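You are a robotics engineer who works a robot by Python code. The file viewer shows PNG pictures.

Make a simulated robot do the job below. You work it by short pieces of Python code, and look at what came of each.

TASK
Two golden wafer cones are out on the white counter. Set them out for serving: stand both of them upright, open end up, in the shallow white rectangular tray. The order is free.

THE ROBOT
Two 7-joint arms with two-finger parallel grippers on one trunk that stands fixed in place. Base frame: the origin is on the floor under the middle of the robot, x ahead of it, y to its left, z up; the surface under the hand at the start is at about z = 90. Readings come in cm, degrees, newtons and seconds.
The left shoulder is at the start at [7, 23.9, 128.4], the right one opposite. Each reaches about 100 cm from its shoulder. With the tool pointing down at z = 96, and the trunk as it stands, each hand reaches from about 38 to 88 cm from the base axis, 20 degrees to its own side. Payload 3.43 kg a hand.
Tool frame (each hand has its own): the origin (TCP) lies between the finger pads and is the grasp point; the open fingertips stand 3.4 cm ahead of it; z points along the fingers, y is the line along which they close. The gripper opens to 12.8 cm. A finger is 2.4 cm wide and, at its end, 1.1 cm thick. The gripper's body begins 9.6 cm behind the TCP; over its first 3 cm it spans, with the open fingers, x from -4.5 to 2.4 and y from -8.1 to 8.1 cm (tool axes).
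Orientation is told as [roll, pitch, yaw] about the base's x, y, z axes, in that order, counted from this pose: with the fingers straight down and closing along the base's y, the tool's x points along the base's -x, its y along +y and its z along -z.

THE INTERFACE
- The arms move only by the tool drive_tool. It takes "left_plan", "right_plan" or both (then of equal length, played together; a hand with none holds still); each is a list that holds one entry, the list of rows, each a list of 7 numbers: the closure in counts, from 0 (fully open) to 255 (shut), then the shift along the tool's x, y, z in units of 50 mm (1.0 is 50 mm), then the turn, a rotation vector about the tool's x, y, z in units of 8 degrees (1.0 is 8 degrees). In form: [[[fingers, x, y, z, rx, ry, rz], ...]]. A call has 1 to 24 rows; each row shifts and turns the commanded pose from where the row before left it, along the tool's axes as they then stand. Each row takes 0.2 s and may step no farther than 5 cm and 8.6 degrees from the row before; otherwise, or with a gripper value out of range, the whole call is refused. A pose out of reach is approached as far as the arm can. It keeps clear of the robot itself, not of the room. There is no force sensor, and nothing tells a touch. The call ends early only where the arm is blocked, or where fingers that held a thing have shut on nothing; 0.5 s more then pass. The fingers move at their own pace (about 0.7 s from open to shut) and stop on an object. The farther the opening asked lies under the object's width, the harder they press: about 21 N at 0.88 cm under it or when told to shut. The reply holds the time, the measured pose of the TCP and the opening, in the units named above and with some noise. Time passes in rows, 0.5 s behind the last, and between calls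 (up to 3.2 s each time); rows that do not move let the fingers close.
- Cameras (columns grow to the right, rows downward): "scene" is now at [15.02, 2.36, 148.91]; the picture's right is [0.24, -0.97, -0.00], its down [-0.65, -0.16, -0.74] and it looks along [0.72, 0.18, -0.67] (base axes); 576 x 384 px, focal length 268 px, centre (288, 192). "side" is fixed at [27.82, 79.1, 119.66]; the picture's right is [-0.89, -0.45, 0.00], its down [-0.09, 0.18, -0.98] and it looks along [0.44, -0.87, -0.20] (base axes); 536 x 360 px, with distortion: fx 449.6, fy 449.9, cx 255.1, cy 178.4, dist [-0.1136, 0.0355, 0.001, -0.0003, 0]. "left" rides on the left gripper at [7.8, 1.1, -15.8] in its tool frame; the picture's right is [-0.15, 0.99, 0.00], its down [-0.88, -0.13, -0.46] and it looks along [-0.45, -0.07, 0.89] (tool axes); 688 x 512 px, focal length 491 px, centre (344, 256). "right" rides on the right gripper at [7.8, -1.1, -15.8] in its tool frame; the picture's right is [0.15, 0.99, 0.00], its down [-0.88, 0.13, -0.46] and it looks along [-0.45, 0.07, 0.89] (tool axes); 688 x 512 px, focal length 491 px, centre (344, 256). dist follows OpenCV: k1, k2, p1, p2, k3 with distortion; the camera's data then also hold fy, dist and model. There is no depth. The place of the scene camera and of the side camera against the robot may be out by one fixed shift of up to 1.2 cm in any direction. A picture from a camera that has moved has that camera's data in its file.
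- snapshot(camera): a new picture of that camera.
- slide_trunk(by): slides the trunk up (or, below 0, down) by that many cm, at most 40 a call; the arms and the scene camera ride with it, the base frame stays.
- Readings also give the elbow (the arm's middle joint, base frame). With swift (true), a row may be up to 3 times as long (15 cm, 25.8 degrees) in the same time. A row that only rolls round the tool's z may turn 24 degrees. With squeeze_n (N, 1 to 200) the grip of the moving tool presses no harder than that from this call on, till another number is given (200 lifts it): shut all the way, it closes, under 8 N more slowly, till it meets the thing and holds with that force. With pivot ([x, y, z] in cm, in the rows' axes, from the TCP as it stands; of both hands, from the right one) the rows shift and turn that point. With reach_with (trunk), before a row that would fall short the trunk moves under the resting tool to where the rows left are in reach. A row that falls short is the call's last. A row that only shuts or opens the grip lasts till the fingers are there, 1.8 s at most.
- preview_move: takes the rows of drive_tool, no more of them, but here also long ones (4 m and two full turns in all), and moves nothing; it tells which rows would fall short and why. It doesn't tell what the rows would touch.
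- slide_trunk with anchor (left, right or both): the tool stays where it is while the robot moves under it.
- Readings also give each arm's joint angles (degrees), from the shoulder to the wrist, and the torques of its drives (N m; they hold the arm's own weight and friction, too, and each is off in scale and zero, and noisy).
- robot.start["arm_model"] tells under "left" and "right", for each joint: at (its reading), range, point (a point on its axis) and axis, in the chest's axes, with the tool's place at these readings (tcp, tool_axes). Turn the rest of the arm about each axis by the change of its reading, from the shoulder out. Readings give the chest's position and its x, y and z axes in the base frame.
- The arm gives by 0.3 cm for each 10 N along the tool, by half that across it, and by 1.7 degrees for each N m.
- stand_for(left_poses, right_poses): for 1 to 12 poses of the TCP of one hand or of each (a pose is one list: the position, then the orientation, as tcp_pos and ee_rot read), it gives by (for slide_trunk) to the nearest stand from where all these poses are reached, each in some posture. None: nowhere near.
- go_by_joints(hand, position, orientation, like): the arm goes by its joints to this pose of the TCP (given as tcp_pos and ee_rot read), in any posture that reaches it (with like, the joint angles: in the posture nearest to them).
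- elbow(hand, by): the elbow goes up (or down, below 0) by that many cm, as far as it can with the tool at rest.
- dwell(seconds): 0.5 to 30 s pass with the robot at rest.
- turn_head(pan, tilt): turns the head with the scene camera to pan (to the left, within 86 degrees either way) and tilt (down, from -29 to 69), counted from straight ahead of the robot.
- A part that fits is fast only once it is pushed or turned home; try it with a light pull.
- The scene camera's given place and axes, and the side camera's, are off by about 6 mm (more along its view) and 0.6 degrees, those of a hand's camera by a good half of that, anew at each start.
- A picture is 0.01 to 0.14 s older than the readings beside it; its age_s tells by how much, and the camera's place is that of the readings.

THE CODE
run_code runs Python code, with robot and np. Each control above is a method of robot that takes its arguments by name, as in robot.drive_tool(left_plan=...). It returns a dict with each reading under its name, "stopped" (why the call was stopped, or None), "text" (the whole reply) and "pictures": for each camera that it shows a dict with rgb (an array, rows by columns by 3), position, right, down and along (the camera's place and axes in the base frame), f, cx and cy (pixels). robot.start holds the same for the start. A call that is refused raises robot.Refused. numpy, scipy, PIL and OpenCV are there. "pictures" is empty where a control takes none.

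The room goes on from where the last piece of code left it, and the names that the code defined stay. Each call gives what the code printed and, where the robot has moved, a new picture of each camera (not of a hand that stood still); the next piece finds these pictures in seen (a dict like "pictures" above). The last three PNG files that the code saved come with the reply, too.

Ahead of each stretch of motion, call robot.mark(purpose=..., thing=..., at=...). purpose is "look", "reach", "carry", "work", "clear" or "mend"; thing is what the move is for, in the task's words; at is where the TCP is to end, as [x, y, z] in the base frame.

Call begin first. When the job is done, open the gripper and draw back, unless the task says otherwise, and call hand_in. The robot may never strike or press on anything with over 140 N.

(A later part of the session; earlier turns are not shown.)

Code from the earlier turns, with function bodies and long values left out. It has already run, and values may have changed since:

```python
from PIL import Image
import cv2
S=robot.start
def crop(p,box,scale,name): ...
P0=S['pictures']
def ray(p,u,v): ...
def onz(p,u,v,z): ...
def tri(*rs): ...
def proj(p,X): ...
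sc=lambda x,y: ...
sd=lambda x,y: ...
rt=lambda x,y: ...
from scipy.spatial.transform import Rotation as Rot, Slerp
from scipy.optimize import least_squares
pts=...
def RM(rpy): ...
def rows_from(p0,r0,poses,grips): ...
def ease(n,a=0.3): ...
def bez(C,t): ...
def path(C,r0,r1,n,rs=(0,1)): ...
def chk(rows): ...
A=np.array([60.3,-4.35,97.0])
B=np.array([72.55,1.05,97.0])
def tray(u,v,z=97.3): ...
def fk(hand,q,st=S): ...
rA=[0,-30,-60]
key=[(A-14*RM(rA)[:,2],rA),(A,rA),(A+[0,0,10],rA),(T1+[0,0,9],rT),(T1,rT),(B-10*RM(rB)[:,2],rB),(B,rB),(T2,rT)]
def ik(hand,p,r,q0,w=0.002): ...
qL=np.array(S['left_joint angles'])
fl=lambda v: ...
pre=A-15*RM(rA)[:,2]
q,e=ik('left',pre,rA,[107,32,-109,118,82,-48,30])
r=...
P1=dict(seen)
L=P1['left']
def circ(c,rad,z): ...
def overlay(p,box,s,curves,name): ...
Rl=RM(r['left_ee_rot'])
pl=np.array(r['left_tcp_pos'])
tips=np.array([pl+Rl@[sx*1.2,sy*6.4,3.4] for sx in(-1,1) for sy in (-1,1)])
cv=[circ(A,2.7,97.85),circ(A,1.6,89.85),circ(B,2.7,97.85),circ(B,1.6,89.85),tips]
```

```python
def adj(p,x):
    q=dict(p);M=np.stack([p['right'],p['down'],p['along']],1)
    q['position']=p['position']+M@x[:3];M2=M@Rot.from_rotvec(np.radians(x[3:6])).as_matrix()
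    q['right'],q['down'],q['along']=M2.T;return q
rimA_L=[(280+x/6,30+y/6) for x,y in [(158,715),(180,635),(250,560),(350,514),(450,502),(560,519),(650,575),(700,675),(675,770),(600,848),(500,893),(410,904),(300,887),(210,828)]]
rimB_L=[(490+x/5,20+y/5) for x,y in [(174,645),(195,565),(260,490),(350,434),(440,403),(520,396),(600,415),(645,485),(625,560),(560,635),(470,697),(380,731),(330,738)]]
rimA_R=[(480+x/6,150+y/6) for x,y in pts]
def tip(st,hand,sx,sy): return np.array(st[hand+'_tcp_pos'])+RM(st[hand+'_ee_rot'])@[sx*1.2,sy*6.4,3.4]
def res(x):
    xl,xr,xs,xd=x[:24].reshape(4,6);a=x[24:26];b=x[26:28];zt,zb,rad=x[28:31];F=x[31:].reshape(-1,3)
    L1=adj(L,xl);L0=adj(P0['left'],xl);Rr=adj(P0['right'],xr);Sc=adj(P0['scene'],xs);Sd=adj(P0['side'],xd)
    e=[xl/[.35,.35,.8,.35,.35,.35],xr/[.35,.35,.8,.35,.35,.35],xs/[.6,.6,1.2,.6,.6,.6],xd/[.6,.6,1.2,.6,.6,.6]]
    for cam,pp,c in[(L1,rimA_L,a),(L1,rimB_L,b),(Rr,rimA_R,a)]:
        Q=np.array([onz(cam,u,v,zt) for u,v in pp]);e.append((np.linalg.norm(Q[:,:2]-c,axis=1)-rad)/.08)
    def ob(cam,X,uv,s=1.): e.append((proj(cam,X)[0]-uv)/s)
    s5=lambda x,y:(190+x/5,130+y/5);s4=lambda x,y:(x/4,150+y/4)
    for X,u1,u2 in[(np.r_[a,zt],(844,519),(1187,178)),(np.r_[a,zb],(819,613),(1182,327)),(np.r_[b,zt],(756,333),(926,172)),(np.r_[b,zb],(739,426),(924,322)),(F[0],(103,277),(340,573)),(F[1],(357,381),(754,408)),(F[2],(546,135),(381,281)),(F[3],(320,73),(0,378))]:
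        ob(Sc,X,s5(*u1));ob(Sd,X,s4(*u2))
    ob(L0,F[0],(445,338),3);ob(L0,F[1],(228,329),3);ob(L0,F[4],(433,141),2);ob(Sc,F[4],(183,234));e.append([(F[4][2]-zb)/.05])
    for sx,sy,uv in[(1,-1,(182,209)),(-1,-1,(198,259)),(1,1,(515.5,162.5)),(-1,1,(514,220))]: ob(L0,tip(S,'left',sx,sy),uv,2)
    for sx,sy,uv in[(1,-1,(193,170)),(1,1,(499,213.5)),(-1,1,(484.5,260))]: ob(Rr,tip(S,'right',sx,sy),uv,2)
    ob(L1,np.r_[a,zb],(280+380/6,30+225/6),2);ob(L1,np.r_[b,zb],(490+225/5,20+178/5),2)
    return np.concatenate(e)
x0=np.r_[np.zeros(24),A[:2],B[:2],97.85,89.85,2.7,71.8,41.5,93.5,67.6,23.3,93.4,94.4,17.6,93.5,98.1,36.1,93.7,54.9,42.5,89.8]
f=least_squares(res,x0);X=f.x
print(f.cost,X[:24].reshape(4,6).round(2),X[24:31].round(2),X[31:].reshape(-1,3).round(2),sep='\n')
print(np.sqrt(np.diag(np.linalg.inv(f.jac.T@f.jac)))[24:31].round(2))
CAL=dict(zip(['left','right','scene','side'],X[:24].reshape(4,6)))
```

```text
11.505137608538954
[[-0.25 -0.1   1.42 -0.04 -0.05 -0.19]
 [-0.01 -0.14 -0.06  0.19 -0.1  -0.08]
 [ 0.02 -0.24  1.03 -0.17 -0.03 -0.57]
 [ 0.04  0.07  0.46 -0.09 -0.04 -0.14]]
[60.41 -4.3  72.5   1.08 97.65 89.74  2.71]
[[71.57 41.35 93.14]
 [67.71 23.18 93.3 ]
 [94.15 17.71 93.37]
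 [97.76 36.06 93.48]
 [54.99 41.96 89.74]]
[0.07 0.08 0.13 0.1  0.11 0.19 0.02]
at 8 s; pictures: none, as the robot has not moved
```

```python
A=np.array([60.41,-4.30,96.8]);B=np.array([72.5,1.08,96.8])
def go(ps,grips,**kw):
    global r
    rows=rows_from(r['left_tcp_pos'],r['left_ee_rot'],ps,grips);chk(rows)
    pv=robot.preview_move(left_plan=[rows])['text'];print(pv)
    assert 'every row' in pv
    r=robot.drive_tool(left_plan=[rows],**kw)
    print(r['stopped'],{k:r[k] for k in('clock','left_tcp_pos','left_ee_rot','left_gripper_width','left_joint angles','left_elbow','chest position')})
robot.mark(purpose="reach",thing="near wafer cone",at=fl(A))
ps=path([r['left_tcp_pos'],A],r['left_ee_rot'],rA,9)
go(ps,[20,40,60,75,85,90,95,100,105])
```

```text
rows 9 max step 2.24 max turn 0.03
every row is in reach
None {'clock': 10.8, 'left_tcp_pos': [60.34, -4.3, 96.83], 'left_ee_rot': [-0.3, -30.3, -59.9], 'left_gripper_width': 7.44, 'left_joint angles': [92.2, 22.3, -110.7, 106.7, 68.3, -43.7, 34.6], 'left_elbow': [47.61, 37.43, 128.86], 'chest position': [0.63, -0.04, 128.45]}
at 11 s; pictures: scene, left, side
```

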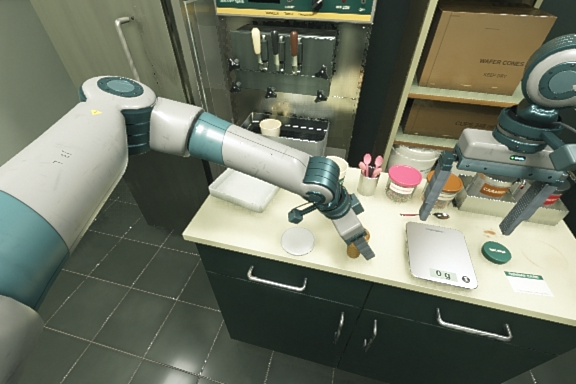

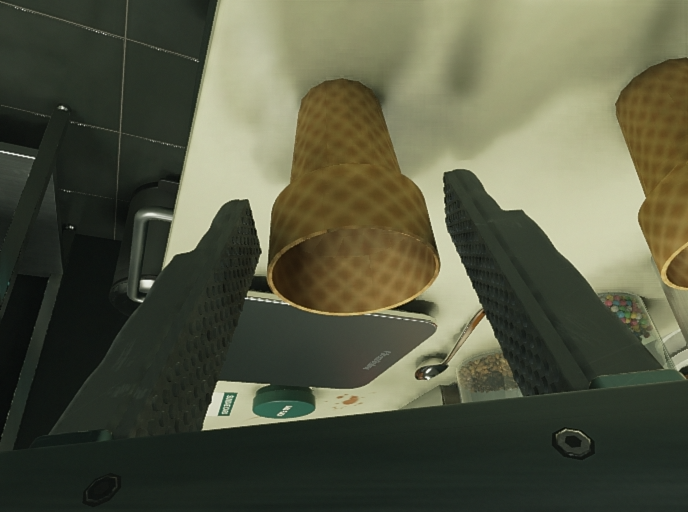

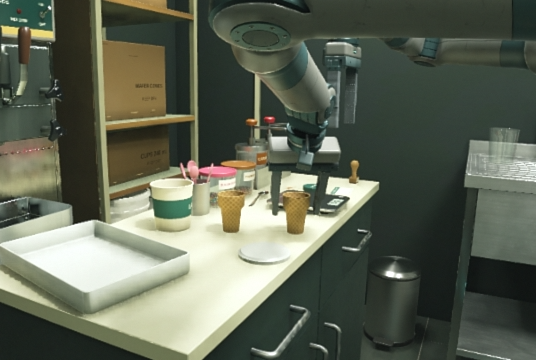

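```python
Ppre=dict(seen)
robot.mark(purpose="reach",thing="near wafer cone",at=fl(A))
r=robot.drive_tool(left_plan=[[[255,0,0,0,0,0,0]]],squeeze_n=2.5)
print(r['text'])
```

```text
clock: 12.9
left_tcp_pos: [60.4, -4.23, 96.87]
left_ee_rot: [-0.3, -30.1, -60.0]
left_gripper_width: 5.58
left_joint angles: [92.2, 22.2, -110.7, 106.6, 68.7, -43.8, 34.4]
left_joint torques: [26.1, -0.09, 10.43, 1.19, 0.11, 0.64, 0.03]
left_elbow: [47.8, 37.31, 128.94]
right_tcp_pos: [56.44, -20.93, 114.09]
right_ee_rot: [0.0, 0.1, 0.1]
right_gripper_width: 12.8
right_joint angles: [93.4, 42.2, -79.4, 109.7, -83.3, 101.2, -111.6]
right_joint torques: [27.66, 0.39, 10.25, -0.89, -0.19, -0.14, -0.22]
right_elbow: [40.74, -50.37, 130.79]
left joints allow a turn about the tool's z of: [250.0, -200.0]
trunk travel left (down, up): [-76.4, 17.6]
chest position: [0.64, -0.05, 128.45]
chest axes: [[1.0, 0.0, -0.0045], [0.0, 1.0, 0.0007], [0.0045, -0.0007, 1.0]]
head pan, tilt: [13.7, 41.7]
at 13 s; pictures: scene, left, side
```

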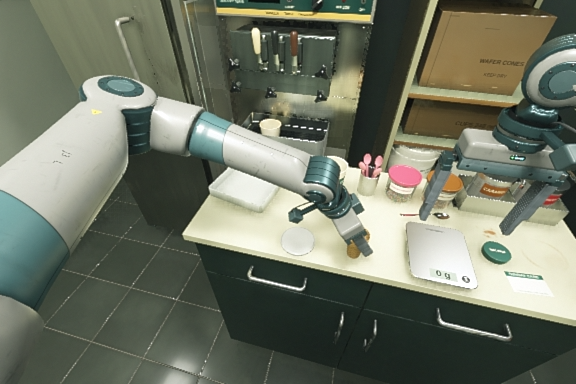

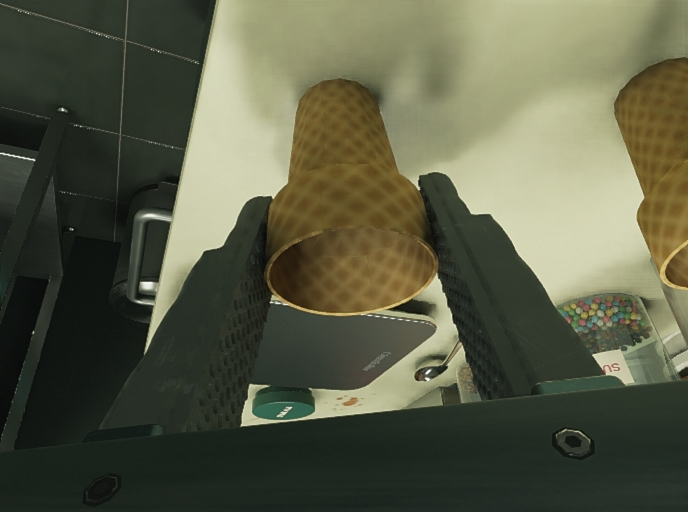

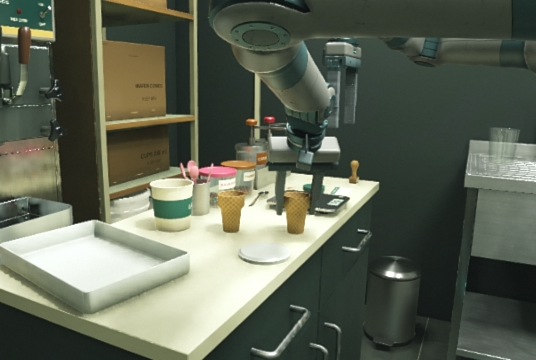

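```python
Pg=dict(seen);rg=r
TC=np.array([82.8,29.6,0]);U=np.array([.98,-.2,0])
T1=TC+4.7*U+[0,0,97.15];T2=TC-4.7*U+[0,0,97.15]
rT=[0,-30,-12]
p=np.array(r['left_tcp_pos']);end=T1+[0,0,2.5]
ps=path([p,p+[0,0,11],[60,12,108],[78,27,107],end+[0,0,8],end],r['left_ee_rot'],rT,24,rs=(.1,.85))
for q_,r_ in ps:
    fing=q_+RM(r_)@[0,4.5,0]
    print(q_.round(1),r_.round(0),np.linalg.norm(q_[:2]-B[:2]).round(1),np.linalg.norm(fing[:2]-B[:2]).round(1))
robot.mark(purpose="carry",thing="near wafer cone",at=fl(T1))
go(ps,[255]*24)
```

```text
[60.4 -4.2 97. ] [ -0. -30. -60.] 13.2 8.8
[60.4 -4.2 97.7] [ -0. -30. -60.] 13.2 8.7
[60.4 -4.  98.9] [ -0. -30. -60.] 13.1 8.7
[ 60.5  -3.3 100.6] [ -0. -30. -60.] 12.8 8.4
[ 60.7  -1.9 102.4] [ -0. -30. -59.] 12.2 8.0
[ 61.2   0.2 103.9] [ -0. -30. -56.] 11.3 7.8
[ 62.    2.7 105. ] [ -0. -30. -52.] 10.6 8.2
[ 63.1   5.3 105.8] [ -0. -30. -49.] 10.3 9.4
[ 64.5   7.9 106.3] [ -0. -30. -45.] 10.5 11.1
[ 65.9  10.3 106.6] [ -0. -30. -42.] 11.3 13.1
[ 67.6  12.7 106.9] [ -0. -30. -38.] 12.7 15.4
[ 69.4  15.  107. ] [ -0. -30. -34.] 14.3 17.7
[ 71.3  17.2 107. ] [ -0. -30. -31.] 16.2 20.1
[ 73.3  19.3 106.9] [ -0. -30. -27.] 18.3 22.4
[ 75.4  21.3 106.8] [ -0. -30. -24.] 20.5 24.8
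[ 77.7  23.2 106.5] [ -0. -30. -20.] 22.7 27.2
[ 80.   24.9 106.1] [ -0. -30. -17.] 25.0 29.5
[ 82.3  26.4 105.5] [ -0. -30. -13.] 27.2 31.6
[ 84.5  27.6 104.6] [  0. -30. -12.] 29.1 33.5
[ 86.2  28.3 103.2] [  0. -30. -12.] 30.5 34.8
[ 87.1  28.6 101.7] [  0. -30. -12.] 31.1 35.5
[ 87.4  28.7 100.5] [  0. -30. -12.] 31.3 35.7
[87.4 28.7 99.8] [  0. -30. -12.] 31.3 35.7
[87.4 28.7 99.6] [  0. -30. -12.] 31.4 35.7
rows 24 max step 2.92 max turn 3.56
every row is in reach
stopped in row 9 (left hand): the held thing left the tool; the commanded pose is now the measured one {'clock': 15.4, 'left_tcp_pos': [63.53, 6.41, 105.89], 'left_ee_rot': [0.0, -30.4, -47.3], 'left_gripper_width': 3.81, 'left_joint angles': [101.5, 34.9, -108.3, 112.0, 76.2, -49.7, 36.4], 'left_elbow': [43.19, 45.91, 134.74], 'chest position': [0.49, -0.1, 128.24]}
at 16 s; pictures: scene, left, side
```

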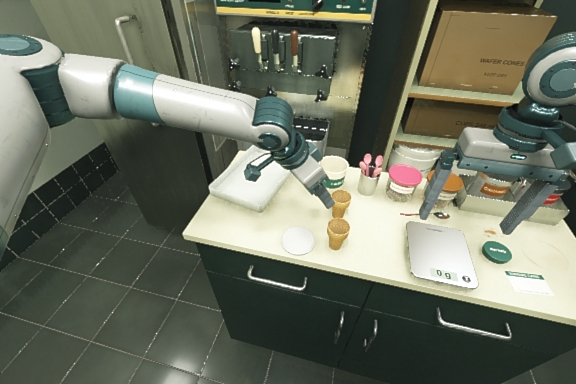

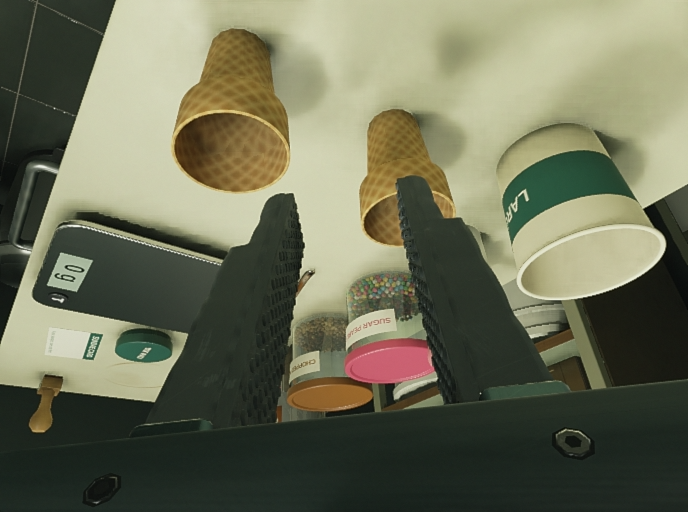

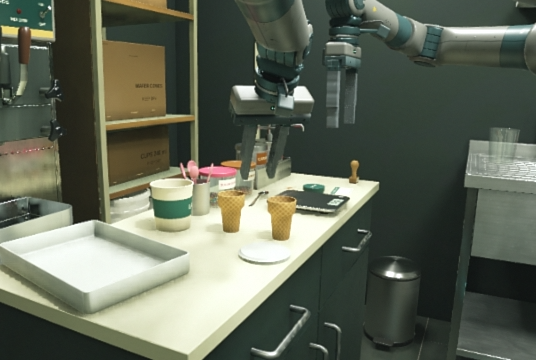

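```python
s=robot.snapshot(camera='left');print(s['text'])
P2=dict(seen);L2=adj(s['pictures']['left'],CAL['left'])
c=onz(L2,232,150,97.65);print(c)
cv=[circ(c,2.71,97.65),circ(c,1.65,89.74),circ(B,2.71,97.65),circ(B,1.65,89.74)]
overlay(L2,(150,15,320,205),6,cv,'a.png')
crop(Pg['left'],(220,60,480,340),4,'b.png')
overlay(adj(P2['side'],CAL['side']),(200,180,330,270),8,cv,'c.png')
```

```text
taken
[61.48897736  0.85432917 97.65      ]
at 18 s; pictures: a.png, b.png, c.png
```

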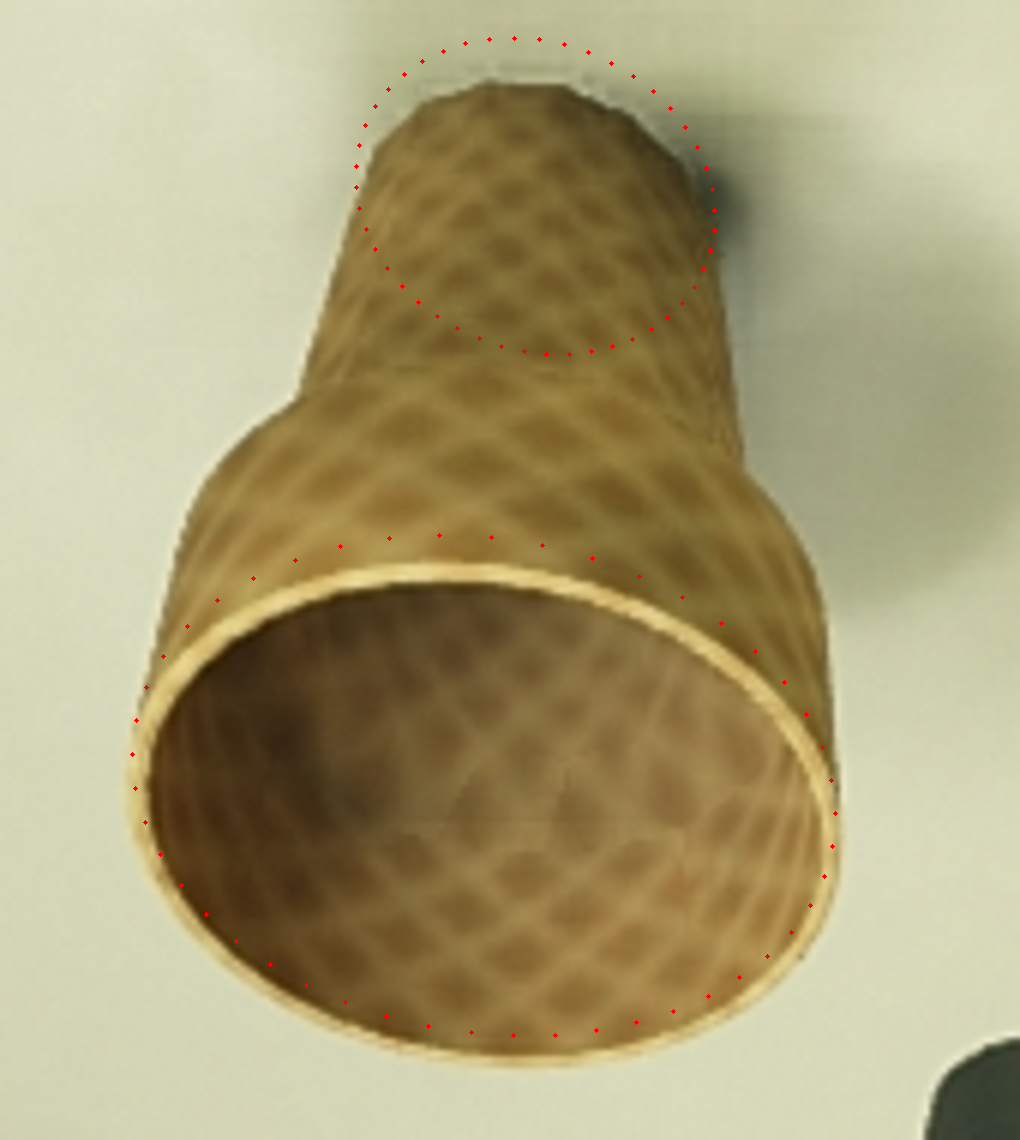

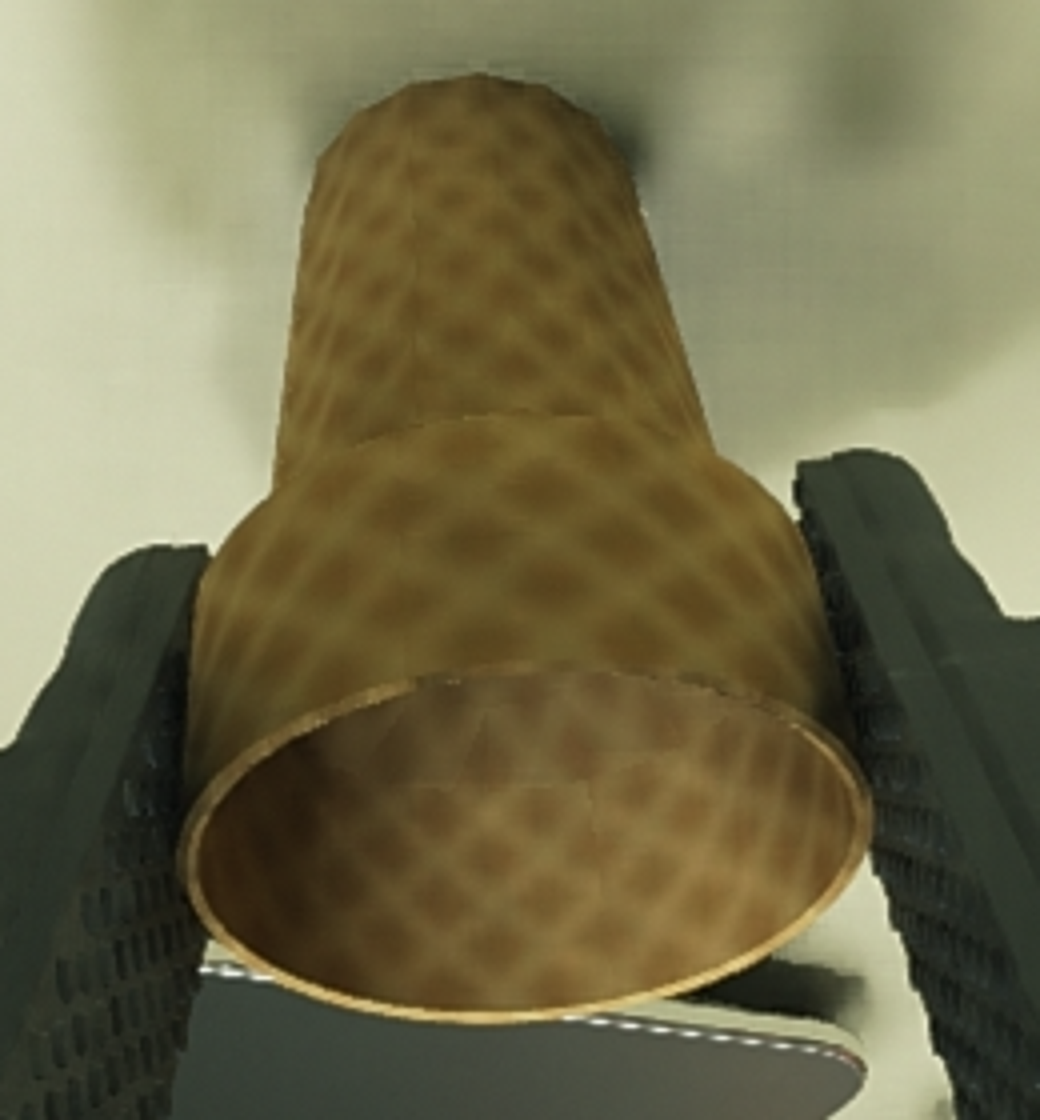

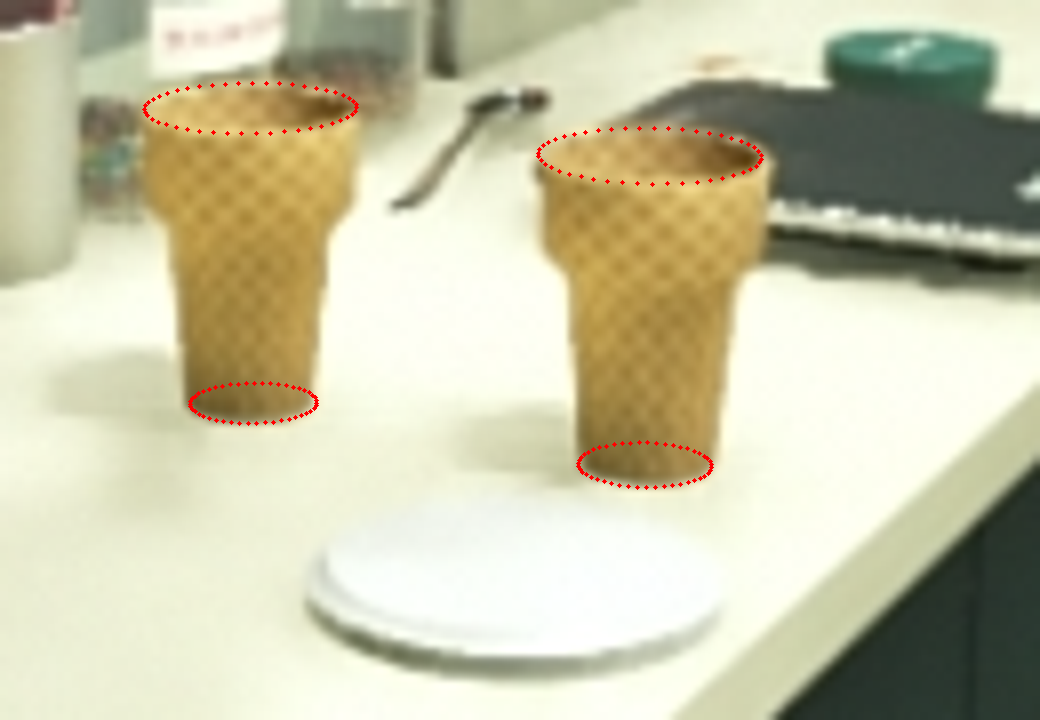

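```python
def fitc(cam,pp,z=97.65):
    Q=np.array([onz(cam,u,v,z) for u,v in pp])
    f=least_squares(lambda c:np.hypot(Q[:,0]-c[0],Q[:,1]-c[1])-c[2],np.r_[Q.mean(0)[:2],2.7]);return f.x
c=fitc(L2,[(150+x/6,15+y/6) for x,y in[(137,785),(180,675),(300,595),(450,572),(620,607),(770,705),(832,850),(790,965),(680,1035),(520,1060),(350,1035),(200,935)]])
print(c)
rim=np.array([c[0]-0.1,c[1],97.65])
rA=[0,-20,-35];zt=RM(rA)[:,2]
A=rim+0.8*zt;pre=A-7*zt;print(A,pre)
robot.mark(purpose="mend",thing="near wafer cone",at=fl(A))
p=np.array(r['left_tcp_pos'])
ps=path([p,pre-2.5*zt,pre],r['left_ee_rot'],rA,6)
go(ps,[95]*6,squeeze_n=6)
```

```text
[61.63521696  0.53242601  2.72021673]
[61.75935016  0.37548625 96.8982459 ] [ 59.79818466   1.74870912 103.47609425]
rows 6 max step 1.58 max turn 3.58
every row is in reach
None {'clock': 19.3, 'left_tcp_pos': [59.85, 1.77, 103.6], 'left_ee_rot': [0.0, -20.0, -34.8], 'left_gripper_width': 8.01, 'left_joint angles': [101.4, 23.8, -108.5, 111.7, 77.1, -61.6, 57.5], 'left_elbow': [47.01, 38.41, 135.23], 'chest position': [0.51, -0.13, 128.25]}
at 19 s; pictures: scene, left, side
```

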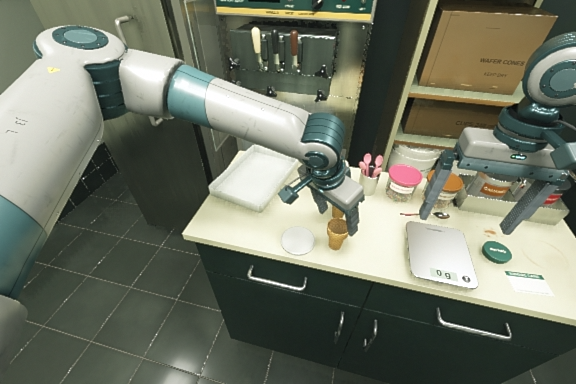

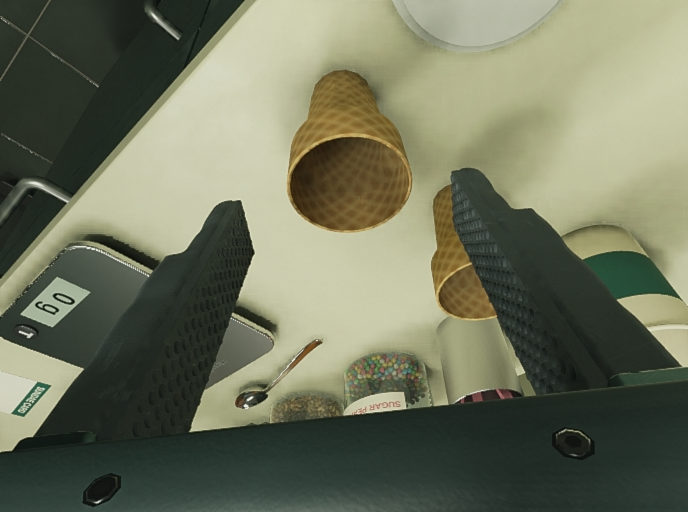

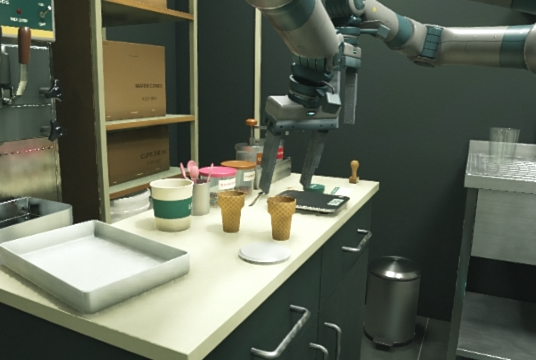

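```python
L3=adj(seen['left'],CAL['left'])
c=fitc(L3,[(288.5,183),(350,134.5),(411,181),(348,230.5)]);print(c)
rim=np.array([(c[0]+rim[0])/2,(c[1]+rim[1])/2,97.65]);A=rim+0.8*zt;print(A)
robot.mark(purpose="mend",thing="near wafer cone",at=fl(A))
go(path([r['left_tcp_pos'],A],r['left_ee_rot'],rA,6),[95,95,100,105,110,115])
def intool(X): return (RM(r['left_ee_rot']).T@(np.array(X)-r['left_tcp_pos'])).round(2)
def padlines():
    R=RM(r['left_ee_rot']);p=np.array(r['left_tcp_pos']);w=r['left_gripper_width']/2
    return [np.array([p+R@[sx*1.2,sy*w,z] for z in np.linspace(-4,3.4,20)]) for sx in(-1,1) for sy in(-1,1)]
overlay(adj(r['pictures']['left'],CAL['left']),(200,70,520,370),3,[circ(rim,2.71,97.65),circ(rim,1.65,89.74)]+padlines(),'a.png')
print(intool(rim))
```

```text
[61.61133004  0.55310383  2.71018666]
[61.7974067   0.38582517 96.8982459 ]
rows 6 max step 1.58 max turn 0.04
every row is in reach
None {'clock': 20.9, 'left_tcp_pos': [61.68, 0.37, 96.99], 'left_ee_rot': [0.1, -19.9, -35.3], 'left_gripper_width': 7.13, 'left_joint angles': [95.5, 20.5, -111.6, 105.5, 71.8, -57.4, 56.9], 'left_elbow': [48.0, 36.25, 131.05], 'chest position': [0.51, -0.15, 128.22]}
Traceback (most recent call last):
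  File "code15", line 11, in <module>
    overlay(adj(r['pictures']['left'],CAL['left']),(200,70,520,370),3,[circ(rim,2.71,97.65),circ(rim,1.65,89.74)]+padlines(),'a.png')
                ~~~~~~~~~~~~~^^^^^^^^
KeyError: 'left'
at 21 s; pictures: scene, left, side
```

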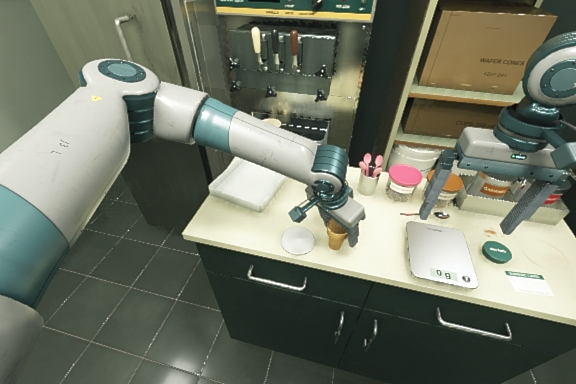

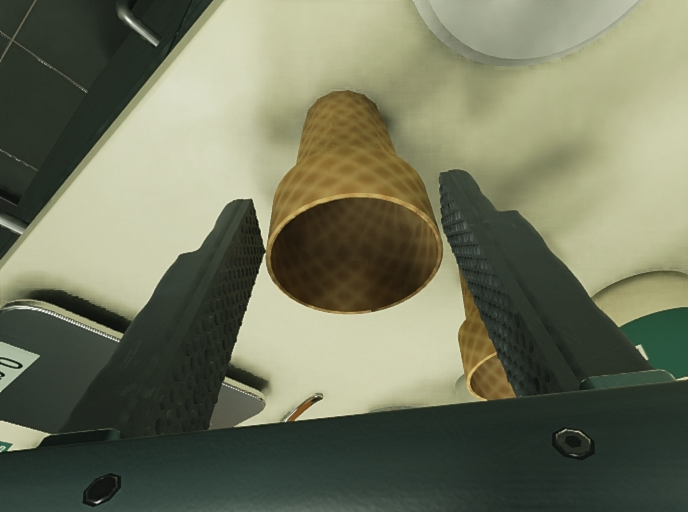

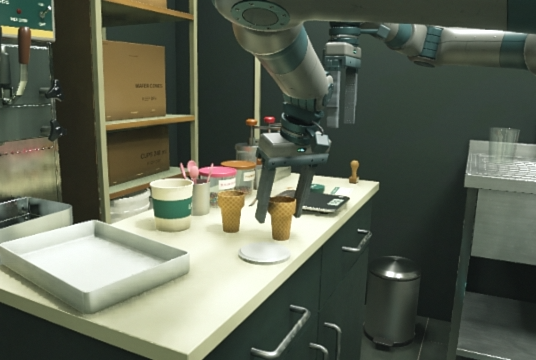

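```python
print(intool(rim))
robot.mark(purpose="mend",thing="near wafer cone",at=fl(A))
r=robot.drive_tool(left_plan=[[[255,0,0,0,0,0,0]]*2],squeeze_n=6)
print(r['clock'],r['left_gripper_width'],r['left_tcp_pos'],r['left_ee_rot'],r['stopped'])
rg=r;Lg=robot.snapshot(camera='left')['pictures']['left']
overlay(adj(Lg,CAL['left']),(200,70,520,370),3,[circ(rim,2.71,97.65),circ(rim,1.65,89.74)]+padlines(),'a.png')
if 5.1<r['left_gripper_width']<5.8:
    robot.mark(purpose="carry",thing="near wafer cone",at=fl(T1))
    p=np.array(r['left_tcp_pos'])
    go(path([p,p+[0,0,1.5]],r['left_ee_rot'],r['left_ee_rot'],4),[255]*4,squeeze_n=6)
    L4=robot.snapshot(camera='left')['pictures']['left']
    crop(L4,(200,70,520,370),3,'b.png')
```

```text
[-0.05  0.08 -0.68]
22.4 5.56 [61.67, 0.39, 96.99] [-0.1, -19.9, -35.2] None
rows 4 max step 0.5 max turn 0.0
every row is in reach
None {'clock': 23.6, 'left_tcp_pos': [61.83, 0.28, 98.37], 'left_ee_rot': [-0.1, -19.9, -35.2], 'left_gripper_width': 5.56, 'left_joint angles': [96.7, 20.8, -110.7, 105.9, 73.5, -58.3, 56.1], 'left_elbow': [48.09, 36.25, 131.77], 'chest position': [0.51, -0.15, 128.22]}
at 24 s; pictures: scene, left, side, a.png, b.png
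```

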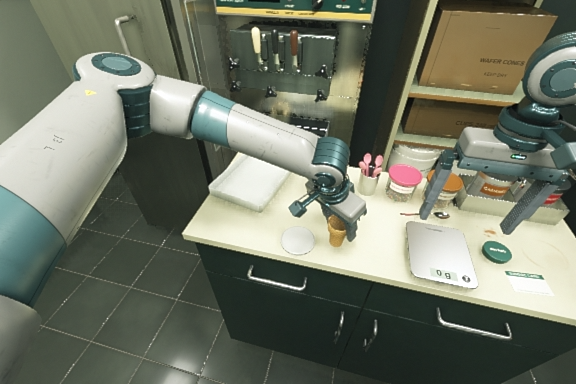

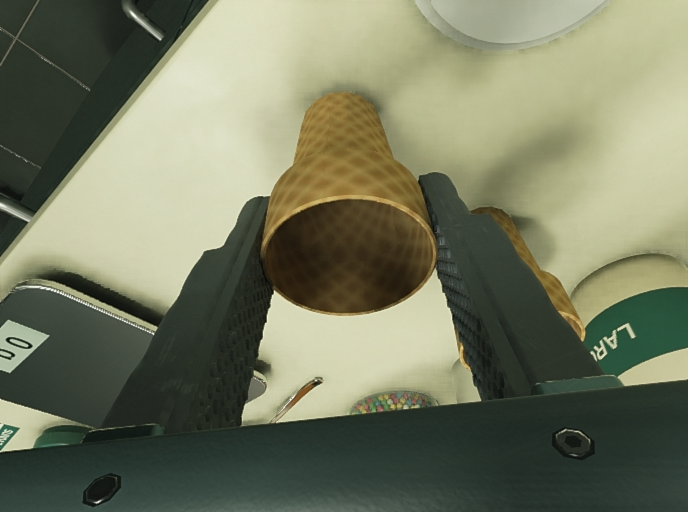

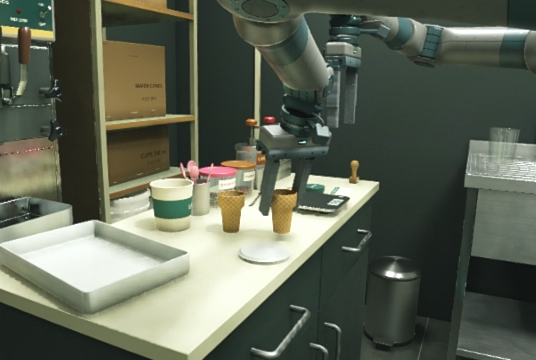

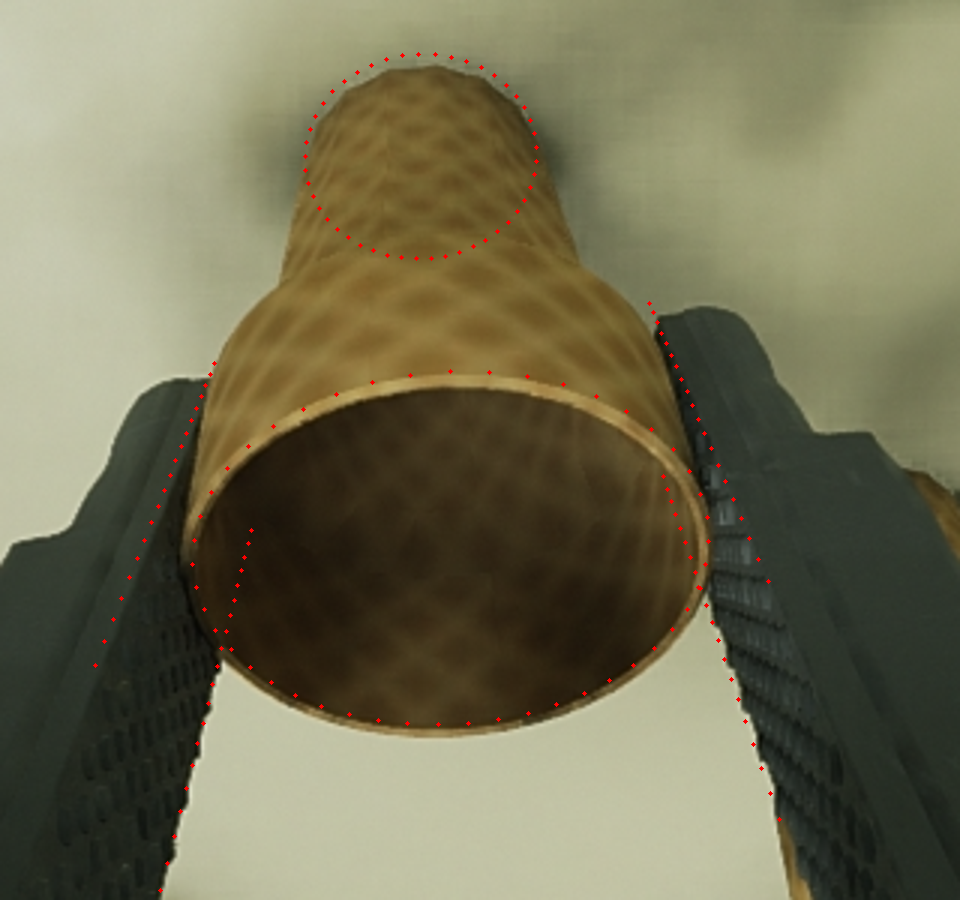

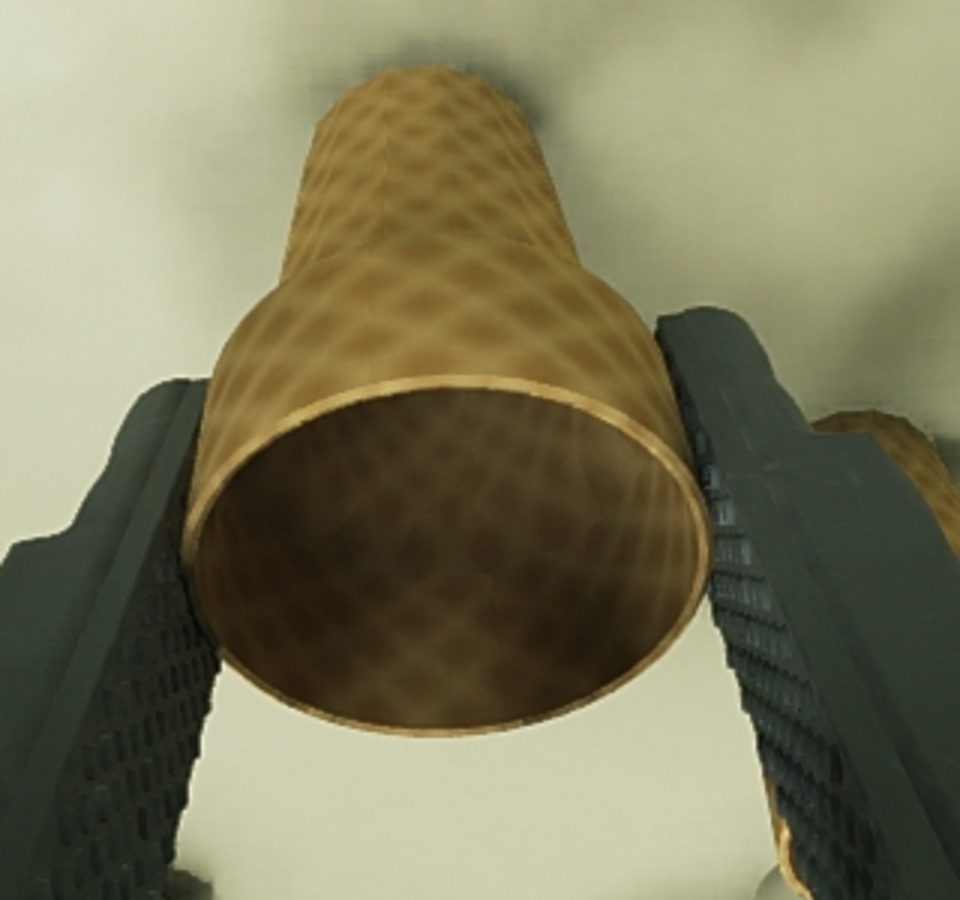

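```python
T1=TC+4.2*U+[0,0,97.25];T2=TC-4.8*U+[0,0,97.25]
rT=[0,-20,-12]
p=np.array(r['left_tcp_pos']);end=T1+[0,0,2.0]
ps=path([p,p+[0,1,6],[62,16,105],[78,27,105.5],end+[0,0,6.5],end],r['left_ee_rot'],rT,24,rs=(.05,.85))
for q_,r_ in ps[::2]:
    fing=q_+RM(r_)@[-1.2,4.,3.4]
    print(q_.round(1),r_.round(0),np.linalg.norm(q_[:2]-B[:2]).round(1),np.linalg.norm(fing[:2]-B[:2]).round(1))
robot.mark(purpose="carry",thing="near wafer cone",at=fl(T1))
go(ps,[255]*24,squeeze_n=6)
```

```text
[61.8  0.3 98.5] [ -0. -20. -35.] 10.7 6.6
[ 61.9   1.  100. ] [ -0. -20. -35.] 10.6 6.7
[ 62.4   3.8 101.9] [ -0. -20. -33.] 10.5 7.7
[ 63.8   8.  103.3] [ -0. -20. -30.] 11.1 10.3
[ 66.2  12.2 104.1] [ -0. -20. -27.] 12.8 13.9
[ 69.1  16.2 104.6] [ -0. -20. -24.] 15.5 17.9
[ 72.4  19.8 104.8] [ -0. -20. -21.] 18.7 21.9
[ 76.2  23.  104.8] [ -0. -20. -17.] 22.2 26.0
[ 80.2  25.8 104.4] [ -0. -20. -14.] 25.9 30.1
[ 84.3  27.8 103.2] [  0. -20. -12.] 29.2 33.6
[ 86.6  28.7 101. ] [  0. -20. -12.] 31.0 35.5
[86.9 28.8 99.4] [  0. -20. -12.] 31.2 35.7
rows 24 max step 2.47 max turn 1.61
every row is in reach
None {'clock': 28.8, 'left_tcp_pos': [86.81, 28.9, 99.44], 'left_ee_rot': [0.1, -20.4, -11.7], 'left_gripper_width': 5.56, 'left_joint angles': [90.9, 27.1, -105.8, 51.6, 95.4, -58.5, 13.5], 'left_elbow': [46.66, 40.66, 127.95], 'chest position': [0.61, -0.02, 128.24]}
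at 29 s; pictures: scene, left, side
```

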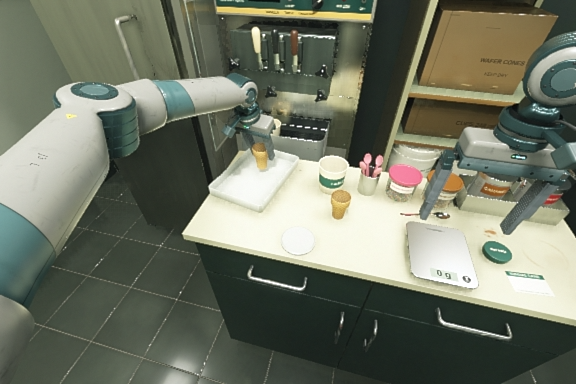

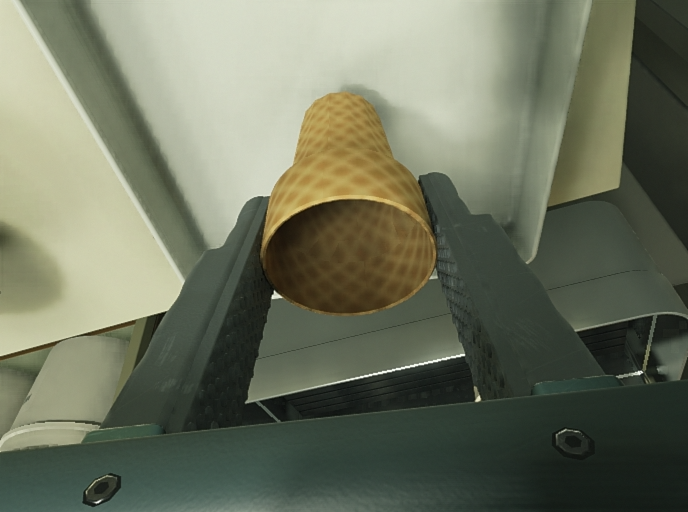

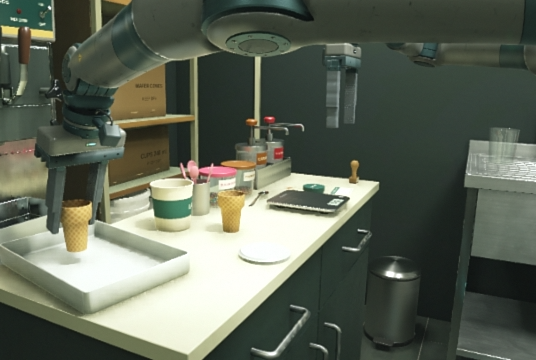

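```python
P5=dict(seen)
Sd0=adj(P0['side'],CAL['side']);Sc0=adj(P0['scene'],CAL['scene']);L0=adj(P0['left'],CAL['left'])
avg=dict(Sd0);avg['rgb']=np.mean([P['side']['rgb'].astype(float) for P in (P1,Ppre,Pg,P2)],0).astype(np.uint8)
crop(avg,(0,205,200,325),6,'a.png')
im=P0['left']['rgb'][295:430,215:460].astype(float);im=np.clip((im-90)*2,0,255).astype(np.uint8)
Image.fromarray(im).resize((245*5,135*5),Image.BICUBIC).save('b.png')
cb=np.array(r['left_tcp_pos'])+RM(r['left_ee_rot'])@RM(rg['left_ee_rot']).T@(np.r_[rim[:2],89.74]-rg['left_tcp_pos']);print(cb)
overlay(adj(P5['side'],CAL['side']),(40,190,120,280),10,[circ(cb,1.65,cb[2]),circ(cb,1.65,90.05)],'c.png')
```

```text
[86.72702905 29.01182069 92.18908247]
at 29 s; pictures: a.png, b.png, c.png
```

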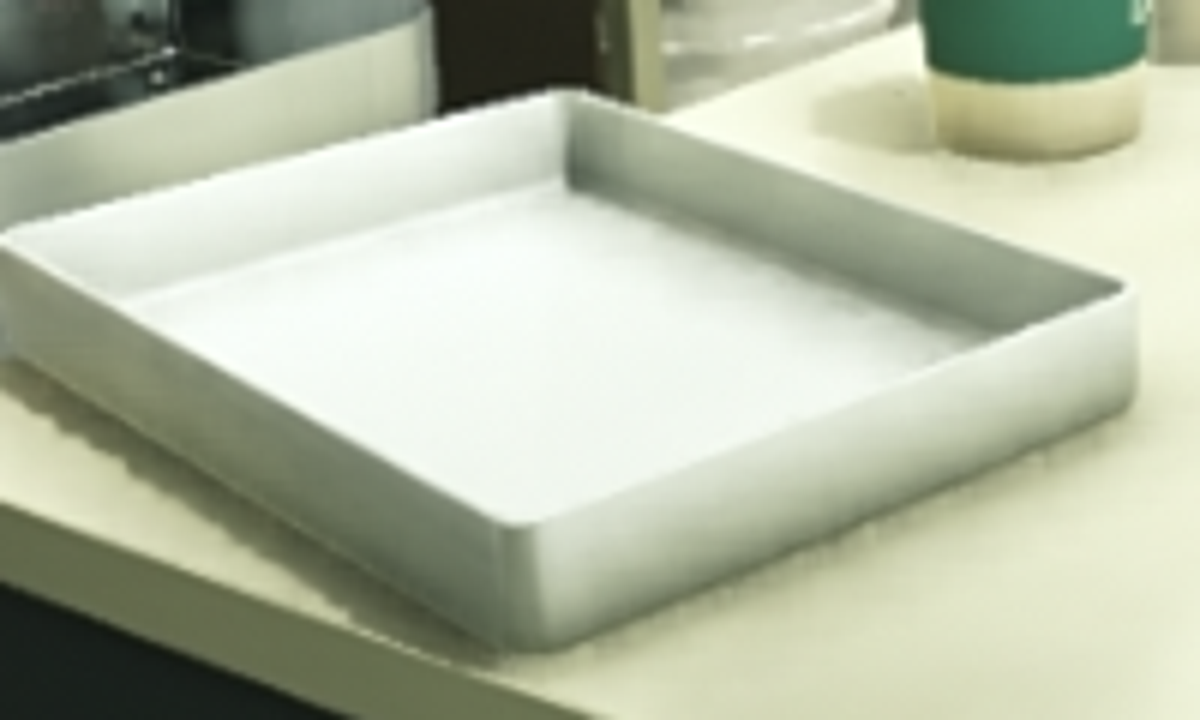

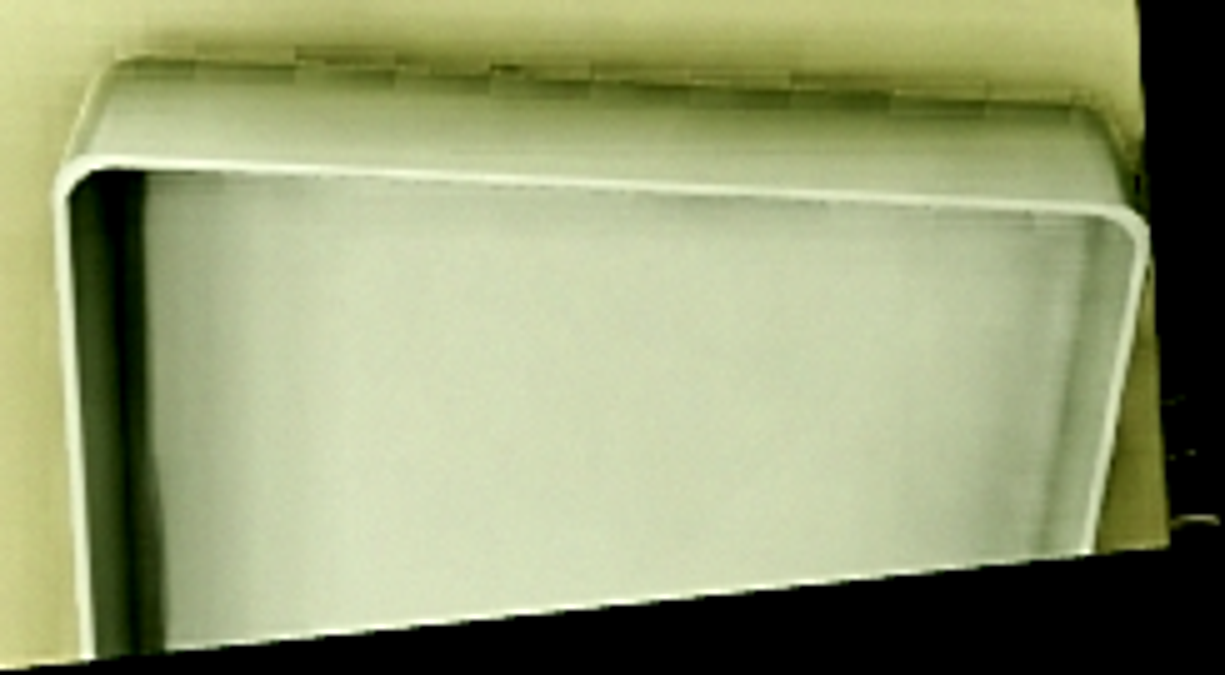

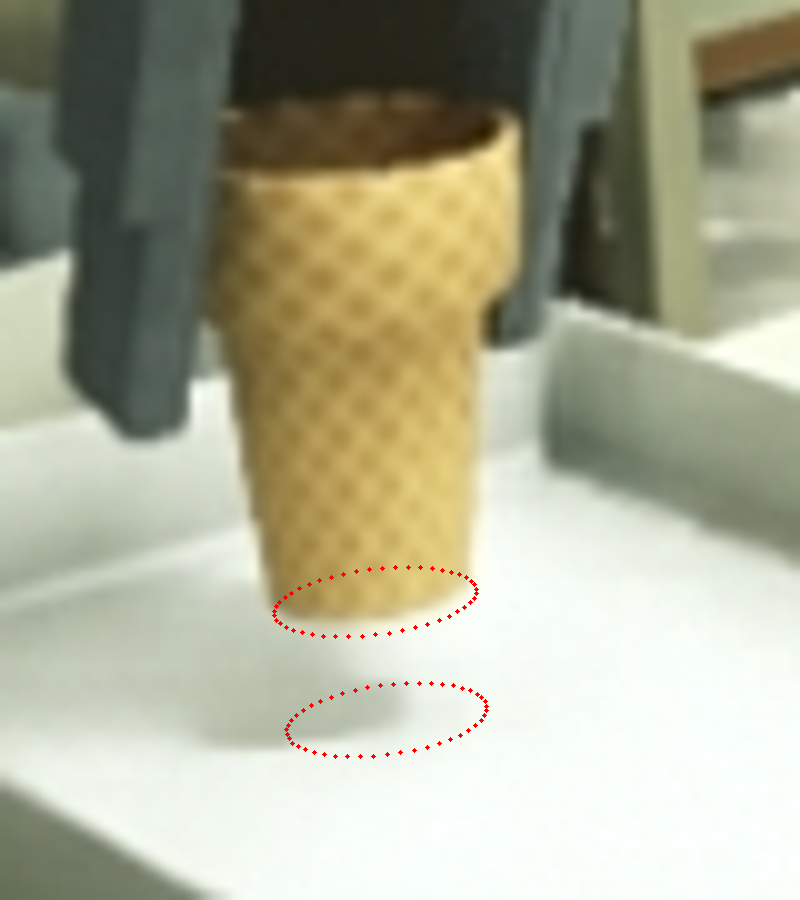

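```python
Lb=P5['left']
p=np.array(r['left_tcp_pos']);T1=np.array([p[0],p[1],97.2])
robot.mark(purpose="carry",thing="near wafer cone",at=fl(T1))
go([(p+(T1-p)*s,[0,-20.0,-11.7]) for s in(.2,.5,.75,.9,.97,1)],[255]*6,squeeze_n=6)
def shift(a,b,box=(290,170,410,215)):
    x0,y0,x1,y1=box
    g=lambda p:cv2.cvtColor(p['rgb'],cv2.COLOR_RGB2GRAY).astype(np.float32)
    up=lambda m:cv2.resize(m,None,fx=4,fy=4,interpolation=cv2.INTER_CUBIC)
    m=cv2.matchTemplate(up(g(b)[y0-15:y1+15,x0-15:x1+15]),up(g(a)[y0:y1,x0:x1]),cv2.TM_CCOEFF_NORMED)
    _,v,_,l=cv2.minMaxLoc(m);return np.array(l)/4-15,round(v,2)
La=robot.snapshot(camera='left')['pictures']['left'];print(shift(Lb,La),shift(Lb,La,(315,105,370,150)))
cb=np.array(r['left_tcp_pos'])+RM(r['left_ee_rot'])@RM(rg['left_ee_rot']).T@(np.r_[rim[:2],89.74]-rg['left_tcp_pos']);print(cb)
crop(robot.snapshot(camera='side')['pictures']['side'],(40,190,120,280),10,'c.png')
```

```text
rows 6 max step 0.67 max turn 0.41
every row is in reach
None {'clock': 30.1, 'left_tcp_pos': [86.88, 29.0, 97.2], 'left_ee_rot': [-0.1, -19.9, -11.6], 'left_gripper_width': 5.56, 'left_joint angles': [88.9, 26.5, -105.1, 49.8, 95.2, -57.7, 12.4], 'left_elbow': [46.69, 40.14, 126.82], 'chest position': [0.59, -0.03, 128.24]}
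(array([0., 0.]), 1.0) (array([0.  , 0.25]), 0.91)
[86.73020415 29.10126372 89.95      ]
at 30 s; pictures: scene, left, side, c.png
```

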